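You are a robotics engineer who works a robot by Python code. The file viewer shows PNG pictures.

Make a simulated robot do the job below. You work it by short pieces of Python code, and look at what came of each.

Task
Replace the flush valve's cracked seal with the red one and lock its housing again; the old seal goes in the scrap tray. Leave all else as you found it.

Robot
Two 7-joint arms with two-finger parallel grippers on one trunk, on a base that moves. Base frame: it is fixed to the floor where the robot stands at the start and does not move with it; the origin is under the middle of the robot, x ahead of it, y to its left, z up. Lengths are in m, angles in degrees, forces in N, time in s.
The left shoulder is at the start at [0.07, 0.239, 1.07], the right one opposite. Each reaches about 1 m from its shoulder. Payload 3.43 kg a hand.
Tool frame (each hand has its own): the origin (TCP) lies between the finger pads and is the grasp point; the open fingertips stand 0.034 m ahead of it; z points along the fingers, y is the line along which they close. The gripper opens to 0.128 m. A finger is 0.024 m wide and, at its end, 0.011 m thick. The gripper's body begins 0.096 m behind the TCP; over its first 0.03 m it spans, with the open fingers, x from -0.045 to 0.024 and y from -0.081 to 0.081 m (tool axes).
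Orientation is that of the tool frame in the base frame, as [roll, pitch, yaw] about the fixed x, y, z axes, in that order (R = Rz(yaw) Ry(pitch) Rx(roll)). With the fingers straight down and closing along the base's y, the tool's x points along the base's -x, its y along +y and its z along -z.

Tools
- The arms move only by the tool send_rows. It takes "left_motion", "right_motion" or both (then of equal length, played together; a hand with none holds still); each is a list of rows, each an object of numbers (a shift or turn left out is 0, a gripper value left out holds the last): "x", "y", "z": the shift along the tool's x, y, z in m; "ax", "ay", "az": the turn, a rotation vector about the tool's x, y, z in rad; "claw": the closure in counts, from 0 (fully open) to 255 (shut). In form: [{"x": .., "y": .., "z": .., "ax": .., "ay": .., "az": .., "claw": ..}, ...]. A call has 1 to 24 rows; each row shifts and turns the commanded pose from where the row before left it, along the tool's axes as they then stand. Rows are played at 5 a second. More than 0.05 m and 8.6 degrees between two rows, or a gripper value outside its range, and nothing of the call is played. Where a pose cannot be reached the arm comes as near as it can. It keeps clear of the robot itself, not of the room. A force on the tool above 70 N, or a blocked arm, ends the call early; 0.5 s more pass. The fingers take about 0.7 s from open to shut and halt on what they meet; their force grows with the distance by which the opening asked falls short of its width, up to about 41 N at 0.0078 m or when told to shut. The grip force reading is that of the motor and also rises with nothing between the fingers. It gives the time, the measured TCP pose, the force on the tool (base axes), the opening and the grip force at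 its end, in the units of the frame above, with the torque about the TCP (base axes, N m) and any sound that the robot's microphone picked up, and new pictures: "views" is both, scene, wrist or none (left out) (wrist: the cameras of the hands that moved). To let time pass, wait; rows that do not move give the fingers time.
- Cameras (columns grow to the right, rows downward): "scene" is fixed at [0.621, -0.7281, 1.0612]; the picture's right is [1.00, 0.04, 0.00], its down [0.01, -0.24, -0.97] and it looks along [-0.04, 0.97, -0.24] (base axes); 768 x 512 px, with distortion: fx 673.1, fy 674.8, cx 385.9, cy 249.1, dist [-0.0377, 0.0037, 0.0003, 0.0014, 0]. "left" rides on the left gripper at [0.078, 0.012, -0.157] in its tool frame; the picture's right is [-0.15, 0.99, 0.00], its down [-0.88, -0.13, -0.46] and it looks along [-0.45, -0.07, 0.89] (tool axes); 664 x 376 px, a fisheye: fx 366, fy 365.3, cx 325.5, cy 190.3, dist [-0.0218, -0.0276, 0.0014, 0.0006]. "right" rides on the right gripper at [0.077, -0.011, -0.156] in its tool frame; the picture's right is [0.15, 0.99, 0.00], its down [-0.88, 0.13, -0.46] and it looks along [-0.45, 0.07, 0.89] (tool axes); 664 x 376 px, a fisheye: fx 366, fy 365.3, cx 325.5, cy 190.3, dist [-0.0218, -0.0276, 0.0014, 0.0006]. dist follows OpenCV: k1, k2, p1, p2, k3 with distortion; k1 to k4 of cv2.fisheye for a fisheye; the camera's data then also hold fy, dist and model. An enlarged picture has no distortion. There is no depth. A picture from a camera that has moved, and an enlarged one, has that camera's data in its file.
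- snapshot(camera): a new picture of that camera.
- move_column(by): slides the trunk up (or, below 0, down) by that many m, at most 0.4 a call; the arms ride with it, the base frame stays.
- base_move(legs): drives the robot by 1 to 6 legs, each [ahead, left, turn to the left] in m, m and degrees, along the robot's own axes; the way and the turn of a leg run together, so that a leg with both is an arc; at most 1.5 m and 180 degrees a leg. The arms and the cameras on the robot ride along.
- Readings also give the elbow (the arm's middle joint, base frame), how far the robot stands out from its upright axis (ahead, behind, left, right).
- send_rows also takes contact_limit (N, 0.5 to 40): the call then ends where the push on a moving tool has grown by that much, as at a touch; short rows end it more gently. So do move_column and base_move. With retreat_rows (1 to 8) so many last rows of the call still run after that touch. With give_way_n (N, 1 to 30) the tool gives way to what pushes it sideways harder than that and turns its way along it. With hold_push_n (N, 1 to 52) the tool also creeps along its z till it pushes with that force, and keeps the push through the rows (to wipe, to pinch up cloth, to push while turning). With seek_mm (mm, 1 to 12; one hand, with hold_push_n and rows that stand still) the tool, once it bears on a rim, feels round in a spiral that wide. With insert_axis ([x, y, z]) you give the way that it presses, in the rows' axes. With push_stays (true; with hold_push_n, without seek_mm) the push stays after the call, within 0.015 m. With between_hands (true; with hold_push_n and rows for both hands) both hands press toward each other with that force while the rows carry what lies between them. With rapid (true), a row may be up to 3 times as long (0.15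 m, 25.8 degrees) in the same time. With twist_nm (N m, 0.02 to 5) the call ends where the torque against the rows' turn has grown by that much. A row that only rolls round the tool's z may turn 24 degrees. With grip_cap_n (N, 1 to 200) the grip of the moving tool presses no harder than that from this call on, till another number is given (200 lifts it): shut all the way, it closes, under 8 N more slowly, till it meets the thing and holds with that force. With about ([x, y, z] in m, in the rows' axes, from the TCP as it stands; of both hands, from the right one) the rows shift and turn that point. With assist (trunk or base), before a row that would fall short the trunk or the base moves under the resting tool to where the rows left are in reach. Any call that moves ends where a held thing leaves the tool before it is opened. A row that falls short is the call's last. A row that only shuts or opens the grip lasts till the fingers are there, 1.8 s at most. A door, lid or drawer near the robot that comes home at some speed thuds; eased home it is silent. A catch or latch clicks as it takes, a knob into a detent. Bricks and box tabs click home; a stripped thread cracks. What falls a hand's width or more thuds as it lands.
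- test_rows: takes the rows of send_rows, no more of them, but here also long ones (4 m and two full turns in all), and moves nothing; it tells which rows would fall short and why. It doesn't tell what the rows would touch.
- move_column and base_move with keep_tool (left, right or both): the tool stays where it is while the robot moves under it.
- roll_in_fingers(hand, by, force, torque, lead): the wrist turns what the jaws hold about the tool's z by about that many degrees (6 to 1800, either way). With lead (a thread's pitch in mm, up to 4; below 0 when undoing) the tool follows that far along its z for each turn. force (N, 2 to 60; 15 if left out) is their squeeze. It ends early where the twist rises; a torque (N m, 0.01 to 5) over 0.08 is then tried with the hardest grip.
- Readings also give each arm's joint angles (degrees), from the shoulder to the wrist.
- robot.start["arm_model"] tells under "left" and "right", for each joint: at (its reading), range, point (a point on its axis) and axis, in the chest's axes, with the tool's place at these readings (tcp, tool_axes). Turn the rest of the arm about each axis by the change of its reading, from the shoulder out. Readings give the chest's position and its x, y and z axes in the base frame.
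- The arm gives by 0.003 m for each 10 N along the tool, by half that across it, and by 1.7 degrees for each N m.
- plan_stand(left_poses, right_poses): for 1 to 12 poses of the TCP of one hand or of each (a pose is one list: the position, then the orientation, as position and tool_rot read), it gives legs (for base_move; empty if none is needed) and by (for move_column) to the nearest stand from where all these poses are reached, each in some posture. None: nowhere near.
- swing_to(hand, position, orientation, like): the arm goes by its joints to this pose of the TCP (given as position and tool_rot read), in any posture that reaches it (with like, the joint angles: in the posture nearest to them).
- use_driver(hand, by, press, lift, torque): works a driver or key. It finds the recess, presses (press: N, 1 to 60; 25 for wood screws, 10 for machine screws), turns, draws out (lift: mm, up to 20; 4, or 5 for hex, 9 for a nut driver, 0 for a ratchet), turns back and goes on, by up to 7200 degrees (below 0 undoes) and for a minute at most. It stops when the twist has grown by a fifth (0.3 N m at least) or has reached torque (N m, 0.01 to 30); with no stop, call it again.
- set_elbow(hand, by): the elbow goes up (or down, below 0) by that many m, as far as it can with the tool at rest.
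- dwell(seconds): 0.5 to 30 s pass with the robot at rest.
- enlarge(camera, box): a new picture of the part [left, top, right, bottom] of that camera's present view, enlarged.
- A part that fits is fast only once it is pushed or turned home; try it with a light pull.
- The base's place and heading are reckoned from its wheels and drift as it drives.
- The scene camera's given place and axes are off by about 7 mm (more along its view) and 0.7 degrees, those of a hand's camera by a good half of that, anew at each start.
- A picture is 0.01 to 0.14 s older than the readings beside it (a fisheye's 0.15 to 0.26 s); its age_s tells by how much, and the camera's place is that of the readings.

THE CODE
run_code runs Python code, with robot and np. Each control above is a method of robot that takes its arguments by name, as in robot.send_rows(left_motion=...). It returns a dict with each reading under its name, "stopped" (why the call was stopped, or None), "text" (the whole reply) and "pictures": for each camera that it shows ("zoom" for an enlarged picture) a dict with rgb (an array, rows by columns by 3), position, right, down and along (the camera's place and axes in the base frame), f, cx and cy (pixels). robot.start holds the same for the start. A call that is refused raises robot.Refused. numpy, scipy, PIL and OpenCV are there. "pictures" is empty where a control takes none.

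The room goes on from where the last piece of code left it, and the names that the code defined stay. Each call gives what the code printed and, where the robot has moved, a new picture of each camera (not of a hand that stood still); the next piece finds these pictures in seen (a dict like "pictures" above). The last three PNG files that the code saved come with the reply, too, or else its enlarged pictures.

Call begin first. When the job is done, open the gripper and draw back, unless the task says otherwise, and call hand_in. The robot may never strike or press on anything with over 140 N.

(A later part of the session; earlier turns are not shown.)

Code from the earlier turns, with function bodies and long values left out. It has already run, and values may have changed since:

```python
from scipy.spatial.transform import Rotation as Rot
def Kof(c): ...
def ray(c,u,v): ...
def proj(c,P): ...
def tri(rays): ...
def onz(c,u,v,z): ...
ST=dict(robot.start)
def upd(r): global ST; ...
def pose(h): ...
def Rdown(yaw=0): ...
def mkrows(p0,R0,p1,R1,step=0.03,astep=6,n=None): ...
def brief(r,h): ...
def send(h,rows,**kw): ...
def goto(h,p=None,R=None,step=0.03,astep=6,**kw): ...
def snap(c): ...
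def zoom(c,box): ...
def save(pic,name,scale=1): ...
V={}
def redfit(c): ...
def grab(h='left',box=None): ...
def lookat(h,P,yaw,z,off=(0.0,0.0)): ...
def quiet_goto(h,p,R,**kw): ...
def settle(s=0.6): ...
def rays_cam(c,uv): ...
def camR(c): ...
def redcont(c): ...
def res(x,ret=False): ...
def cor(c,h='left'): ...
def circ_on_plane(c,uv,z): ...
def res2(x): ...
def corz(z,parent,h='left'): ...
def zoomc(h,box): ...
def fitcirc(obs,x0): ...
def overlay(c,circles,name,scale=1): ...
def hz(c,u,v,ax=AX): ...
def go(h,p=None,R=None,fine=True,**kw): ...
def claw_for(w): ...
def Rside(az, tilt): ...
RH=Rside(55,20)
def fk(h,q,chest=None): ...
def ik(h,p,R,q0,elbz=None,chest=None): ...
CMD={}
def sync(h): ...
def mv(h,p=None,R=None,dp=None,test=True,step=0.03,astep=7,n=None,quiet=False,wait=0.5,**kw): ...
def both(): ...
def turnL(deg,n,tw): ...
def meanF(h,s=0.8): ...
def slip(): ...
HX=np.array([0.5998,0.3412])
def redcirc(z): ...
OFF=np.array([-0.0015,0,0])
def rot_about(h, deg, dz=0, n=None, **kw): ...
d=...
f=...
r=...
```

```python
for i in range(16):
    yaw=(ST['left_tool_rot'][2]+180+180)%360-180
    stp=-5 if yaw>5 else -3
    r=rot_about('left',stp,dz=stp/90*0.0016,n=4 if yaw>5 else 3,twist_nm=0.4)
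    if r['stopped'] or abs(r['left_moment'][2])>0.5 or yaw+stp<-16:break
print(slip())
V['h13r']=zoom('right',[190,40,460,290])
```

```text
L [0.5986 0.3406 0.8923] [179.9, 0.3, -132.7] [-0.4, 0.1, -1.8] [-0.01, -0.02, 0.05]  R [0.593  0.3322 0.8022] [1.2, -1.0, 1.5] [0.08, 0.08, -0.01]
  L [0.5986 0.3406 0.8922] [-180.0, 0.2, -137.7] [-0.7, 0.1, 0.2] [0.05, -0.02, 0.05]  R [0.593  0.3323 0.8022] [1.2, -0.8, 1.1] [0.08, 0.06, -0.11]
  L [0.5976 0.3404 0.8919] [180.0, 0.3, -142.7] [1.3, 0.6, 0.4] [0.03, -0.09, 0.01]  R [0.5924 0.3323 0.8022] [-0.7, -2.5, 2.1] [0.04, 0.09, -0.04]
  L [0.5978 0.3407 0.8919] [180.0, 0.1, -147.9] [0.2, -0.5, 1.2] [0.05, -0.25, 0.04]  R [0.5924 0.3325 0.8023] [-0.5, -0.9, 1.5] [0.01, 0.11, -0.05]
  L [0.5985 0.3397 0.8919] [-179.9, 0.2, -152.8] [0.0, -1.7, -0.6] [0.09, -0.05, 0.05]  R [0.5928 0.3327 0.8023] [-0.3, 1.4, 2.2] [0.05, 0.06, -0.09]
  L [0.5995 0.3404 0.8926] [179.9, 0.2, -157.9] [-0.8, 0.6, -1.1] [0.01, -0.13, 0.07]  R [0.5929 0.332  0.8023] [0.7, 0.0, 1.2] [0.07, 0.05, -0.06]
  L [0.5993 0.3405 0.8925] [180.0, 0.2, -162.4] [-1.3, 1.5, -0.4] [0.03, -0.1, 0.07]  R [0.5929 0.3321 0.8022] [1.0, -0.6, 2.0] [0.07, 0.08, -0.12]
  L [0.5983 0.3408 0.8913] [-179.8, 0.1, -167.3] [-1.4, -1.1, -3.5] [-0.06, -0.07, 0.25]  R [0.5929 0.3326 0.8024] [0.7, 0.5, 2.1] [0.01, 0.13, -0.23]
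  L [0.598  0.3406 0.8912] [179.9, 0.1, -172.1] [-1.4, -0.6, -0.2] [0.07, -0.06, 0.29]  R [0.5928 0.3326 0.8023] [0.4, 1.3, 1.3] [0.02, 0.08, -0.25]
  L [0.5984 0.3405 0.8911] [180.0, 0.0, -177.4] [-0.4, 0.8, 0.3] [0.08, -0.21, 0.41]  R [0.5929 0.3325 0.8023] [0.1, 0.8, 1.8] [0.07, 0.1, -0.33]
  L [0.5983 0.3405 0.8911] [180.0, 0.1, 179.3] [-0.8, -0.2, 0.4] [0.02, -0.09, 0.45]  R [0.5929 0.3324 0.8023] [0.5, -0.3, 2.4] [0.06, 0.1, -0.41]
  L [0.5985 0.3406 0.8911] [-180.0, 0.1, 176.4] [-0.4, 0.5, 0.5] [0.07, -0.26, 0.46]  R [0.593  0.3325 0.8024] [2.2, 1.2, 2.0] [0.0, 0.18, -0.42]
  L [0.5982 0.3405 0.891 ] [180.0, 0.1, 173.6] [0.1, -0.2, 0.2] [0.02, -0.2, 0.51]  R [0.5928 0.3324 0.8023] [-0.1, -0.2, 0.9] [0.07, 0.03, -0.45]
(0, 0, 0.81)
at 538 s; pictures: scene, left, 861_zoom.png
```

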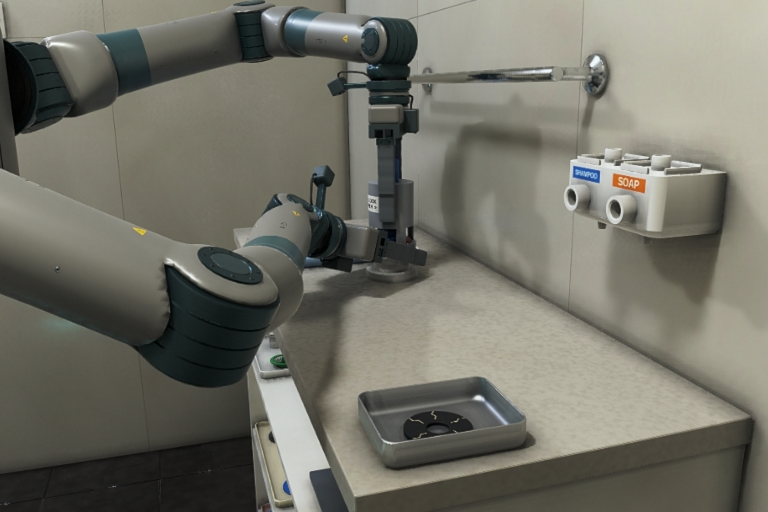

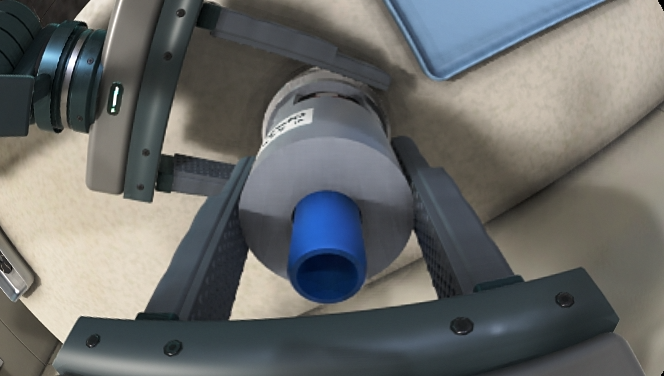

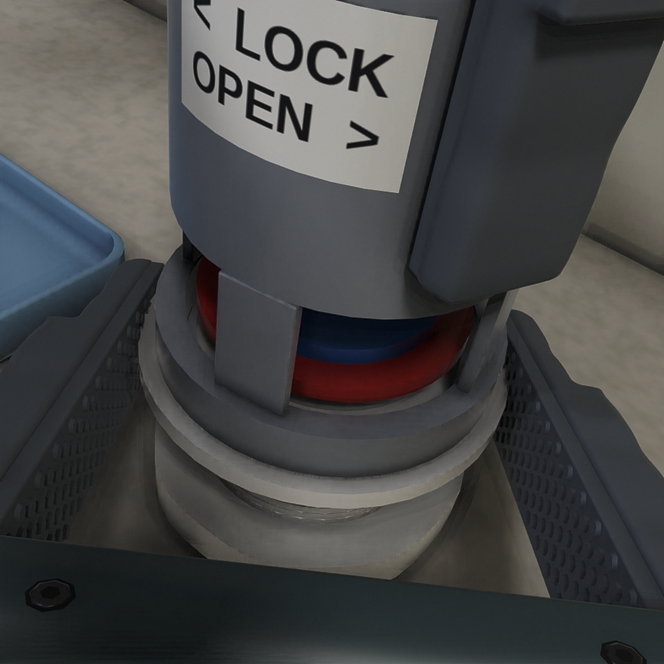

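```python
for i in range(12):
    r=rot_about('left',-2,n=2,twist_nm=0.4)
    tq=0.5*(r['left_moment'][2]-r['right_moment'][2])
    if r['stopped'] or tq>0.85:break
print(slip(),tq)
V['h14r']=zoom('right',[190,40,460,290]);save(V['h14r'],'a.png');save(V['r5z'],'b.png')
```

```text
L [0.5982 0.3407 0.891 ] [-179.9, 0.1, 171.9] [0.9, -0.7, -1.2] [0.0, -0.25, 0.53]  R [0.5928 0.3325 0.8024] [-0.8, 1.1, 2.0] [0.03, 0.08, -0.5]
  L [0.598  0.3407 0.8909] [-179.9, 0.1, 170.3] [0.9, -0.9, 0.0] [0.09, -0.37, 0.97]  R [0.5925 0.3325 0.8023] [-1.1, 1.6, 2.0] [0.02, 0.05, -0.9]
(0, 0, 0.79) 0.935
at 539 s; pictures: scene, left, a.png, b.png
```

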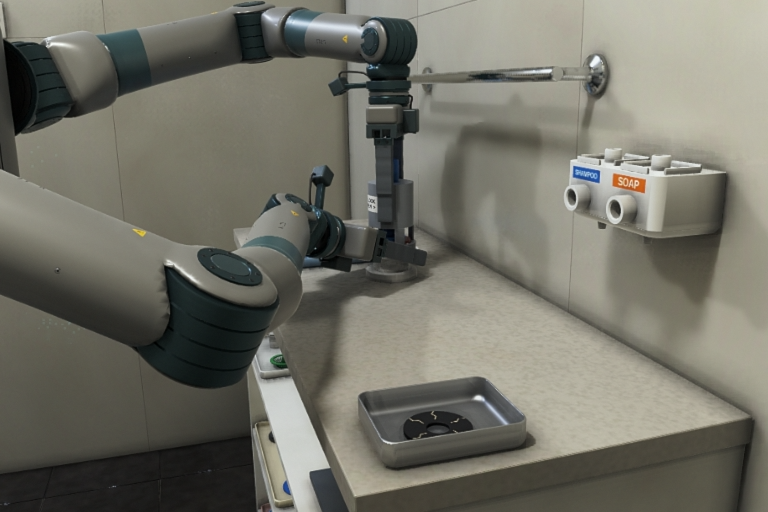

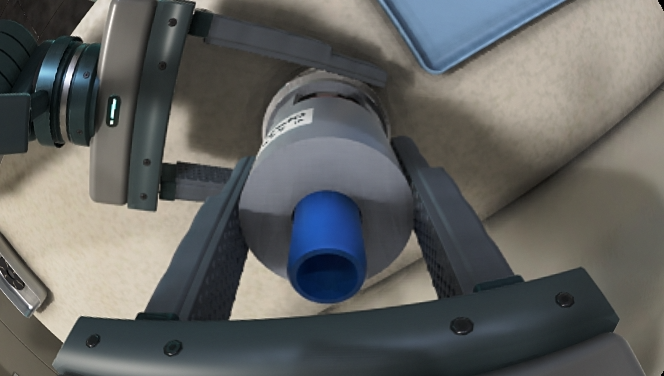

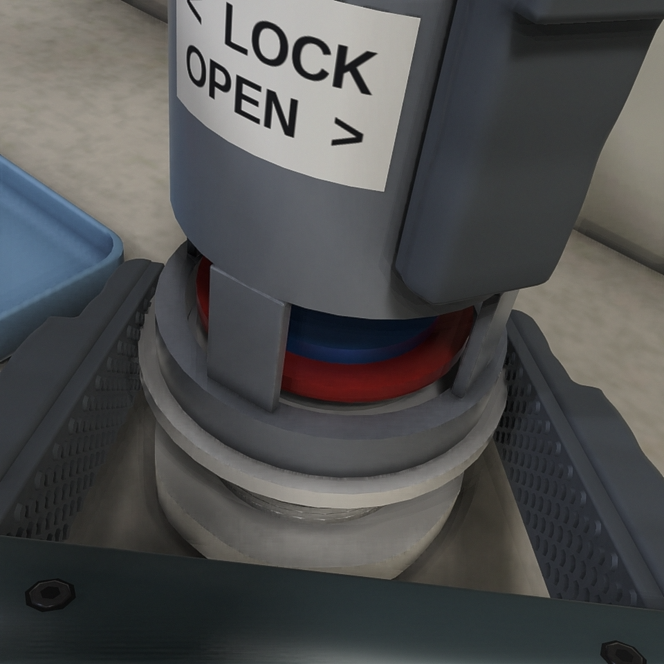

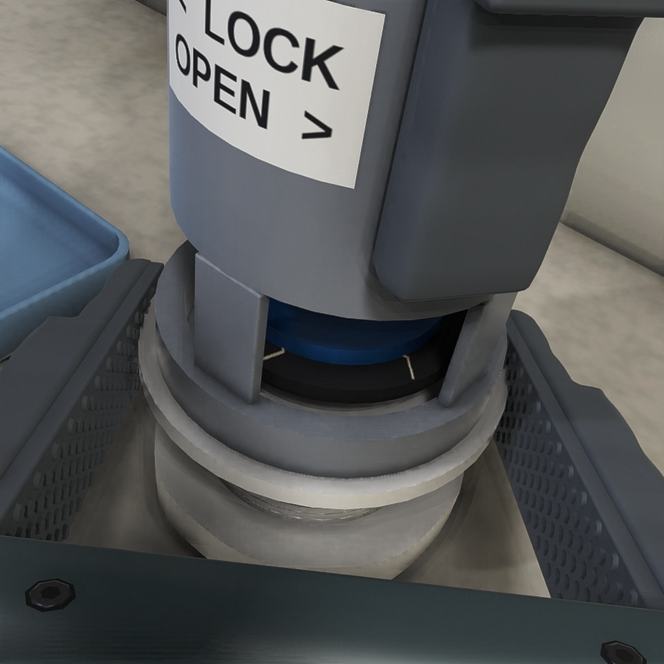

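```python
settle(1.5);both()
r=rot_about('left',-0.6,n=1);settle(1.0);both()
V['h15r']=zoom('right',[190,40,460,290])
for i in range(5):
    tq=0.5*(ST['left_moment'][2]-ST['right_moment'][2])
    if tq<0.2:break
    r=rot_about('left',min(1.5,tq*2.5),n=1);settle(0.5)
both()
z0=pose('left')[0][2]
for i in range(5):
    r=mv('left',dp=[0,0,0.001],n=1,wait=0,quiet=True,test=False);f=meanF('left');print(pose('left')[0],f,ST['right_mean force'])
    if f[2]<-5:break
V['h16r']=zoom('right',[190,40,460,290]);save(V['h15r'],'a.png');save(V['h16r'],'b.png')
npull=i+1
```

```text
L [0.598  0.3406 0.8909] [-179.9, 0.2, 170.2] [0.9, 0.2, 0.3] [0.08, -0.36, 0.97]  R [0.5925 0.3324 0.8023] [-1.2, 2.3, -0.1] [0.04, 0.06, -0.92]
  L [0.5983 0.3405 0.891 ] [-179.9, 0.1, 170.1] [0.6, 0.4, 0.6] [0.01, -0.27, 1.03]  R [0.5927 0.3323 0.8024] [-1.3, 1.7, 0.2] [0.02, 0.08, -1.0]
  L [0.5985 0.3404 0.891 ] [-179.9, 0.1, 170.0] [0.2, 0.1, 1.1] [0.08, -0.27, 1.09]  R [0.5929 0.3323 0.8024] [-1.1, 0.9, 0.7] [0.02, 0.11, -1.02]
  L [0.5989 0.34   0.8918] [180.0, -0.1, 170.5] [0.2, -0.5, 0.2] [-0.11, -0.32, 0.61]  R [0.5931 0.3321 0.8024] [0.6, 0.9, 1.3] [0.09, 0.12, -0.62]
  L [0.5992 0.3402 0.8928] [-179.6, 0.0, 171.2] [0.1, -3.1, 0.5] [-0.03, -0.26, 0.34]  R [0.593  0.3326 0.8025] [1.2, 0.8, 0.9] [-0.04, 0.13, -0.39]
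  L [0.5988 0.3399 0.8927] [179.9, -0.1, 171.8] [0.6, -0.5, -2.0] [-0.14, -0.32, 0.05]  R [0.5927 0.3325 0.8024] [0.2, -0.8, 2.2] [0.11, 0.11, -0.09]
  L [0.5988 0.3398 0.8927] [-180.0, 0.0, 171.7] [0.9, -0.3, -1.8] [-0.1, -0.3, 0.04]  R [0.5926 0.3325 0.8024] [-0.3, 0.6, 1.8] [0.11, 0.15, -0.04]
[0.5991 0.3403 0.8921] [-0.15 -0.22 -4.58] [0.07, 0.01, 2.7]
[0.5989 0.3415 0.8921] [-0.06 -0.46 -6.84] [-0.39, 0.66, 4.49]
at 548 s; pictures: scene, a.png, b.png
```

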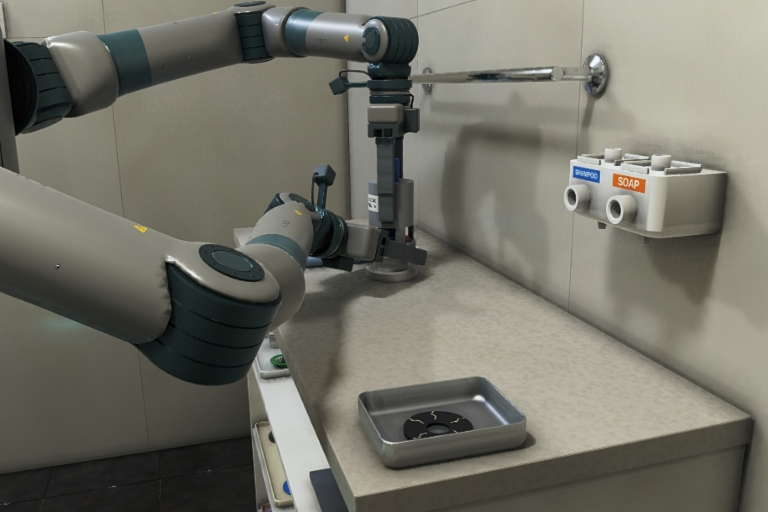

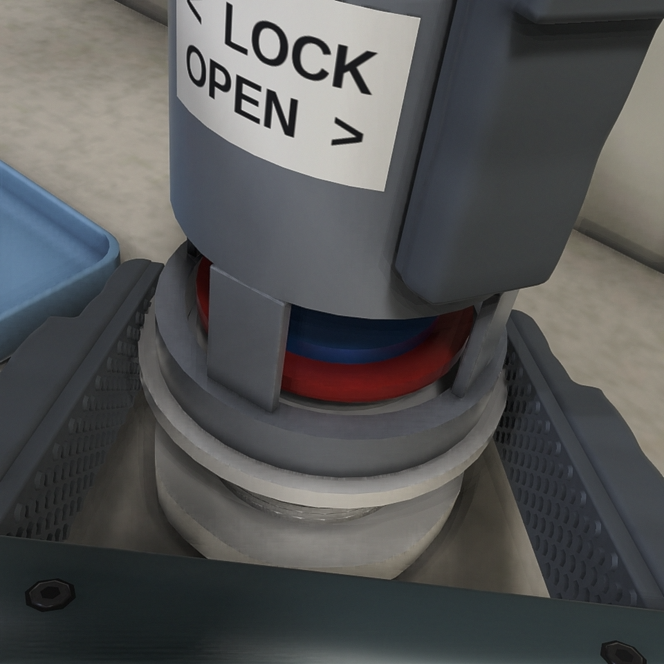

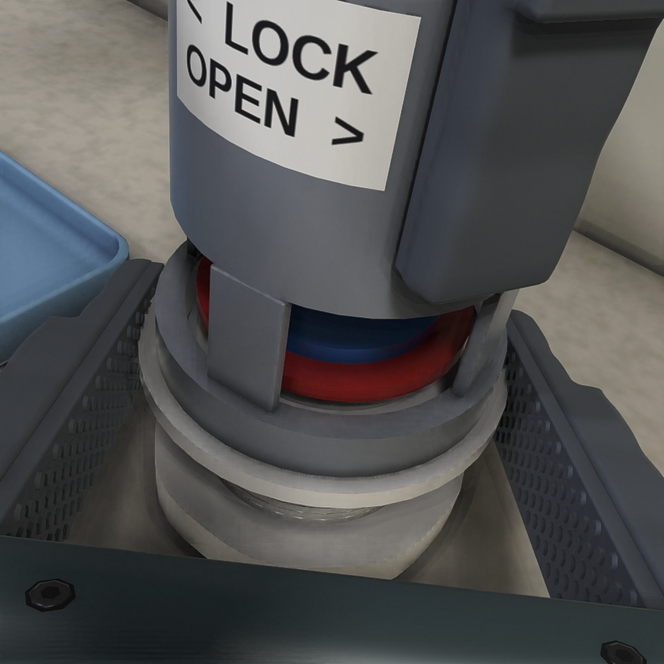

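```python
r=mv('left',dp=[0,0,-0.003],n=3,wait=0,quiet=True,test=False);print(meanF('left'),ST['right_mean force'])
r=send('left',[dict(claw=claw_for(0.078))]*2)
r=send('left',[dict(claw=claw_for(0.10))]*2)
r=mv('left',dp=[0,0,0.04],step=0.008,contact_limit=3)
r=mv('left',[*HX,1.02],Rdown(10),step=0.01,contact_limit=4)
print(meanF('right'))
V['e1r']=zoom('right',[190,40,460,290])
sync('right')
r=send('right',[dict(claw=claw_for(0.092))]*2)
r=send('right',[dict(claw=claw_for(0.108))]*2)
Rr=CMD['right'][1]
r=mv('right',dp=Rr.apply([0,0,-0.09]),step=0.006,contact_limit=3)
print(ST['right_elbow'])
V['e2r']=zoom('right',[220,20,440,240]);V['e2s']=zoom('scene',[330,140,460,300]);save(V['e2r'],'a.png');save(V['e2s'],'b.png')
```

```text
[-1.34  0.67 -0.67] [0.82, -0.48, 2.48]
left t 550.2 p [0.5996 0.3406 0.8899] rot [-180.0, -0.1, 172.2] F [0.2, -0.4, 0.4] M [0.05, -0.01, 0.04] w 0.0784 gf 0.1 stop None
left t 551.0 p [0.5985 0.3404 0.892 ] rot [-179.9, -0.2, 172.3] F [0.7, 0.2, -0.3] M [0.03, 0.01, 0.01] w 0.1004 gf 0.1 stop None
left at [0.597  0.3392 0.9303] err mm [-0.3 -3.1 -0.2] rot err [-0.   0.4  0.2] F [-0.3, 0.1, 0.7] M [0.04, 0.01, 0.03] w 0.1004
left at [0.6011 0.3392 1.0219] err mm [ 1.3 -2.   1.9] rot err [-0.2  0.5  0.1] F [-0.1, -0.1, 0.0] M [0.0, 0.01, 0.0] w 0.1004
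[ 0.22 -0.32  0.99]
right t 560.0 p [0.5924 0.3332 0.8014] rot [179.2, -70.1, 55.7] F [0.6, 0.5, 0.5] M [0.02, -0.03, -0.02] w 0.092 gf 0.0 stop None
right t 560.9 p [0.5929 0.3336 0.8037] rot [179.3, -70.0, 55.6] F [-0.7, 0.0, 0.7] M [-0.02, -0.03, 0.0] w 0.1078 gf 0.0 stop None
right at [0.5429 0.2641 0.8329] err mm [-1.4 -0.6  0.2] rot err [-0.2  0.1  0. ] F [-0.1, 0.6, -0.1] M [0.03, 0.0, -0.02] w 0.1078
[0.4579, -0.2524, 0.8842]
at 565 s; pictures: scene, right, left, a.png, b.png
```

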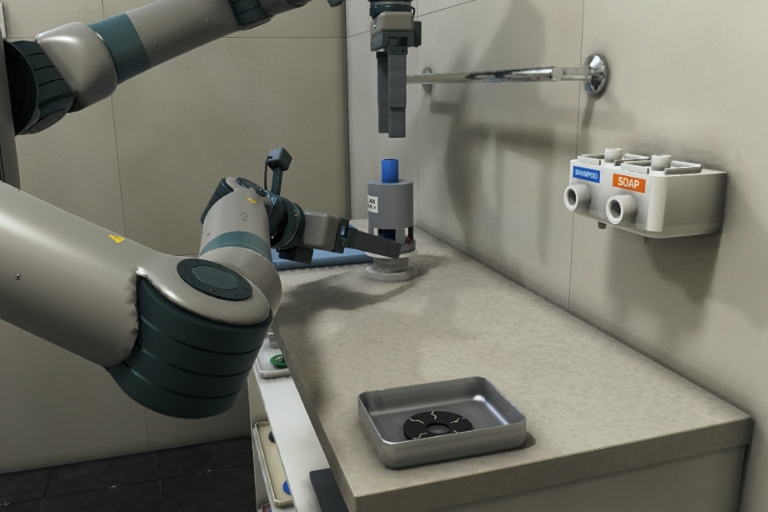

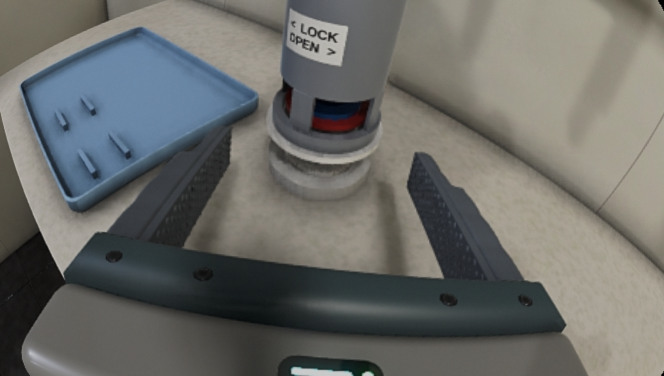

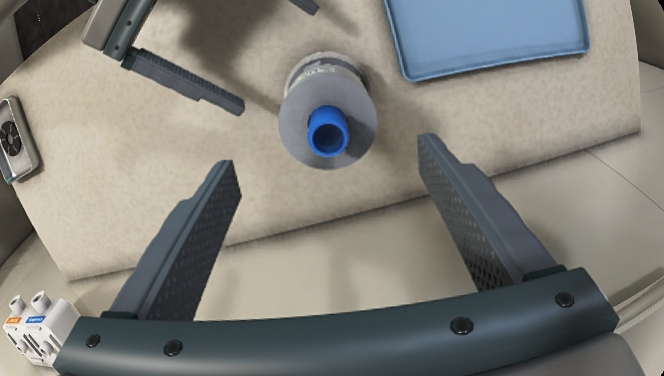

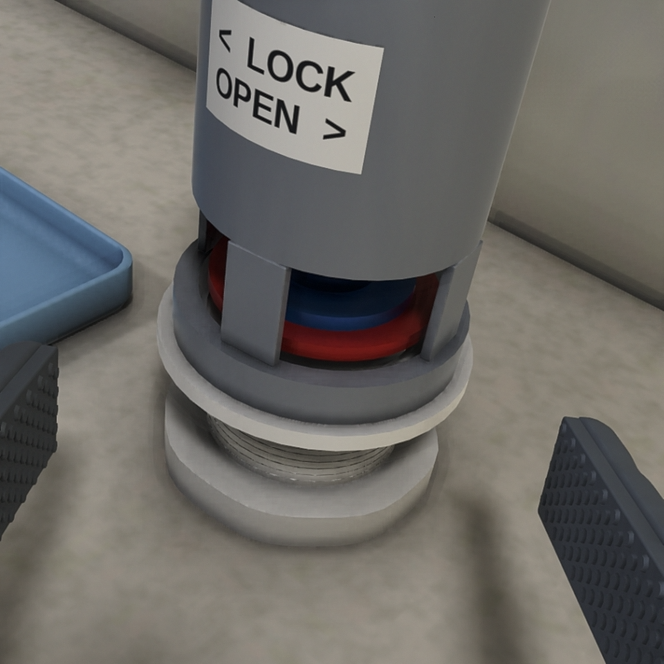

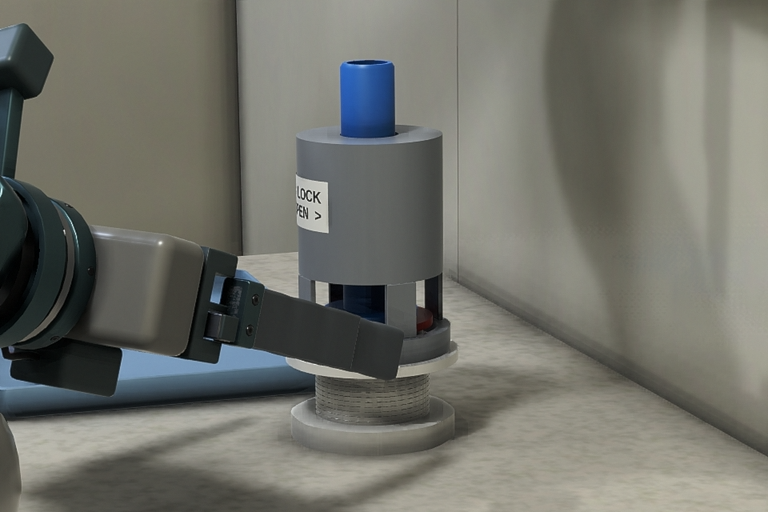

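```python
r=mv('right',[0.51,0.19,0.89],RH,step=0.02)
r=mv('right',[0.49,0.06,0.97],RH,step=0.02)
r=mv('left',[0.47,0.40,1.03],Rdown(5),step=0.02)
r=upd(robot.send_rows(left_motion=[dict(claw=0)]*3,right_motion=[dict(claw=0)]*3));settle(2);both()
z=zoom('scene',[330,140,460,300]);save(z,'a.png')
z=zoom('scene',[356,220,428,288]);save(z,'b.png')
z=zoom('scene',[340,360,550,480]);save(z,'c.png')
```

```text
right at [0.5102 0.1866 0.8901] err mm [ 0.2 -3.4  0.1] rot err [-0.1 -0.2 -0.1] F [0.9, 0.4, 0.8] M [0.01, -0.03, -0.02] w 0.1078
right at [0.4903 0.0603 0.9704] err mm [0.3 0.3 0.4] rot err [-0.1 -0.2 -0.1] F [0.2, -0.4, 0.5] M [0.0, 0.02, 0.02] w 0.1078
left at [0.4683 0.3984 1.0309] err mm [-1.7 -1.6  0.9] rot err [-0.   0.1  0.2] F [-0.6, -0.5, 0.5] M [-0.04, 0.01, 0.0] w 0.1004
  L [0.4687 0.3989 1.0316] [-179.9, -0.2, -174.8] [-0.9, 0.1, 0.3] [0.01, -0.02, -0.03]  R [0.4914 0.0599 0.9697] [-1.0, -0.6, -0.3] [0.02, -0.02, 0.0]
at 576 s; pictures: scene, right, left, a.png, b.png, c.png
```

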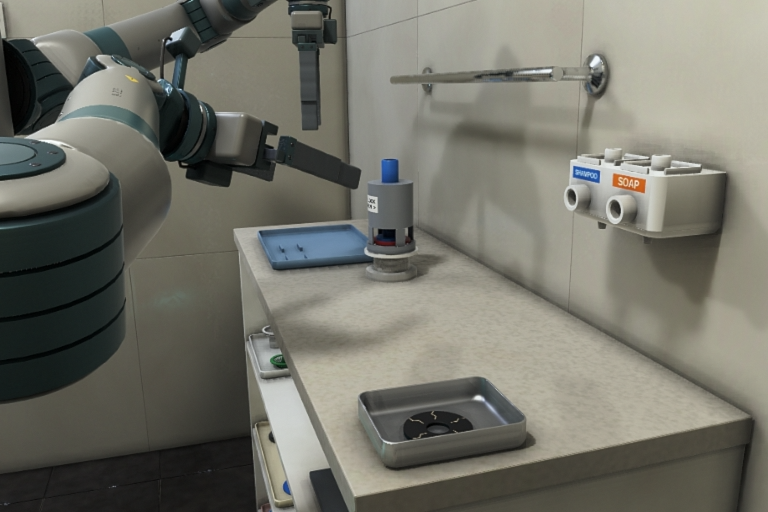

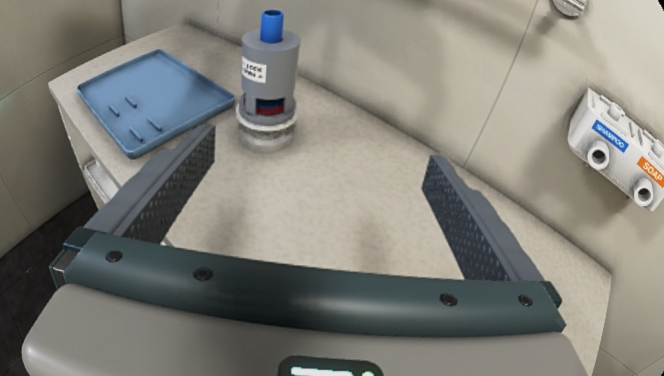

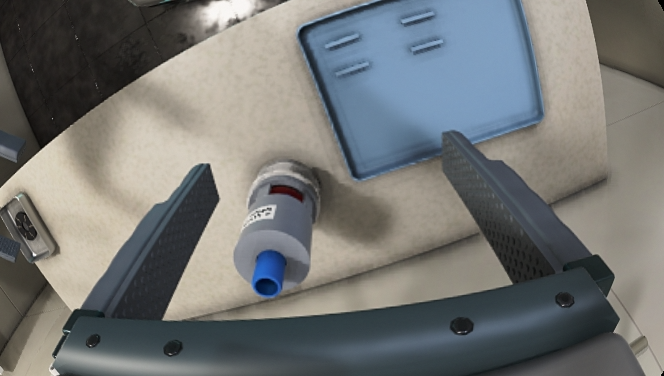

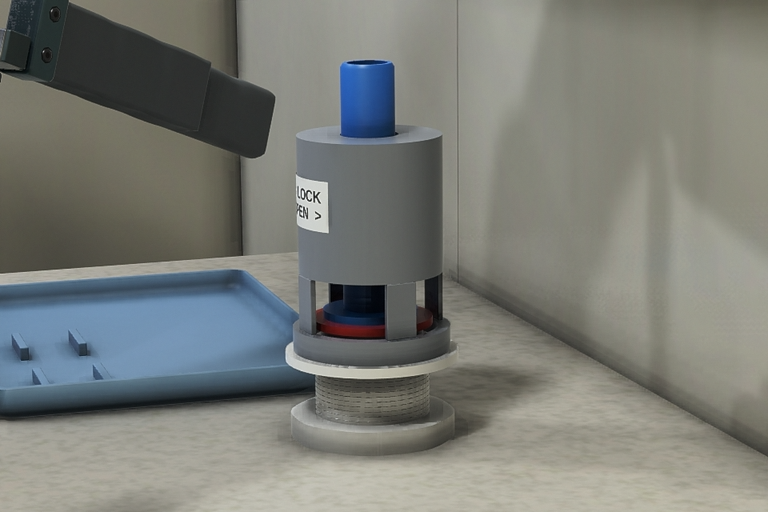

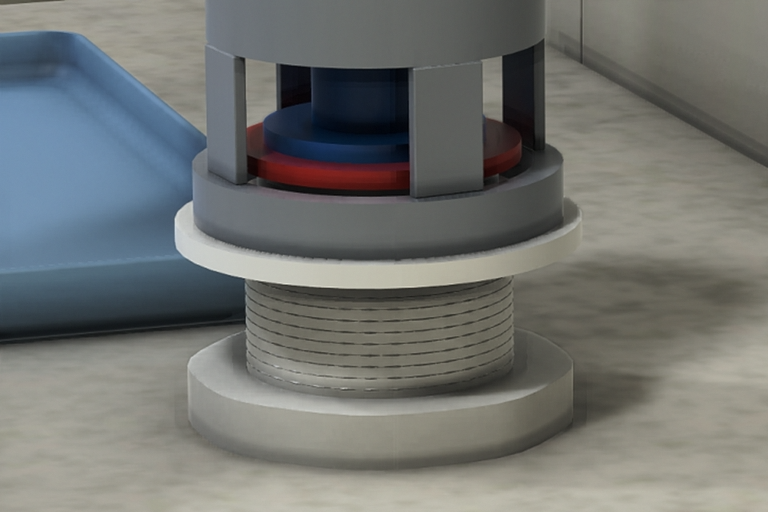

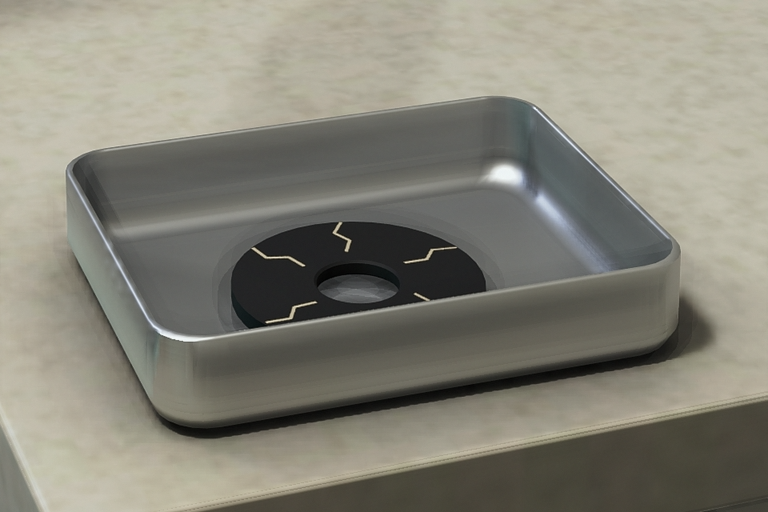

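Request:
hand_in()

```text
Handed in.
```

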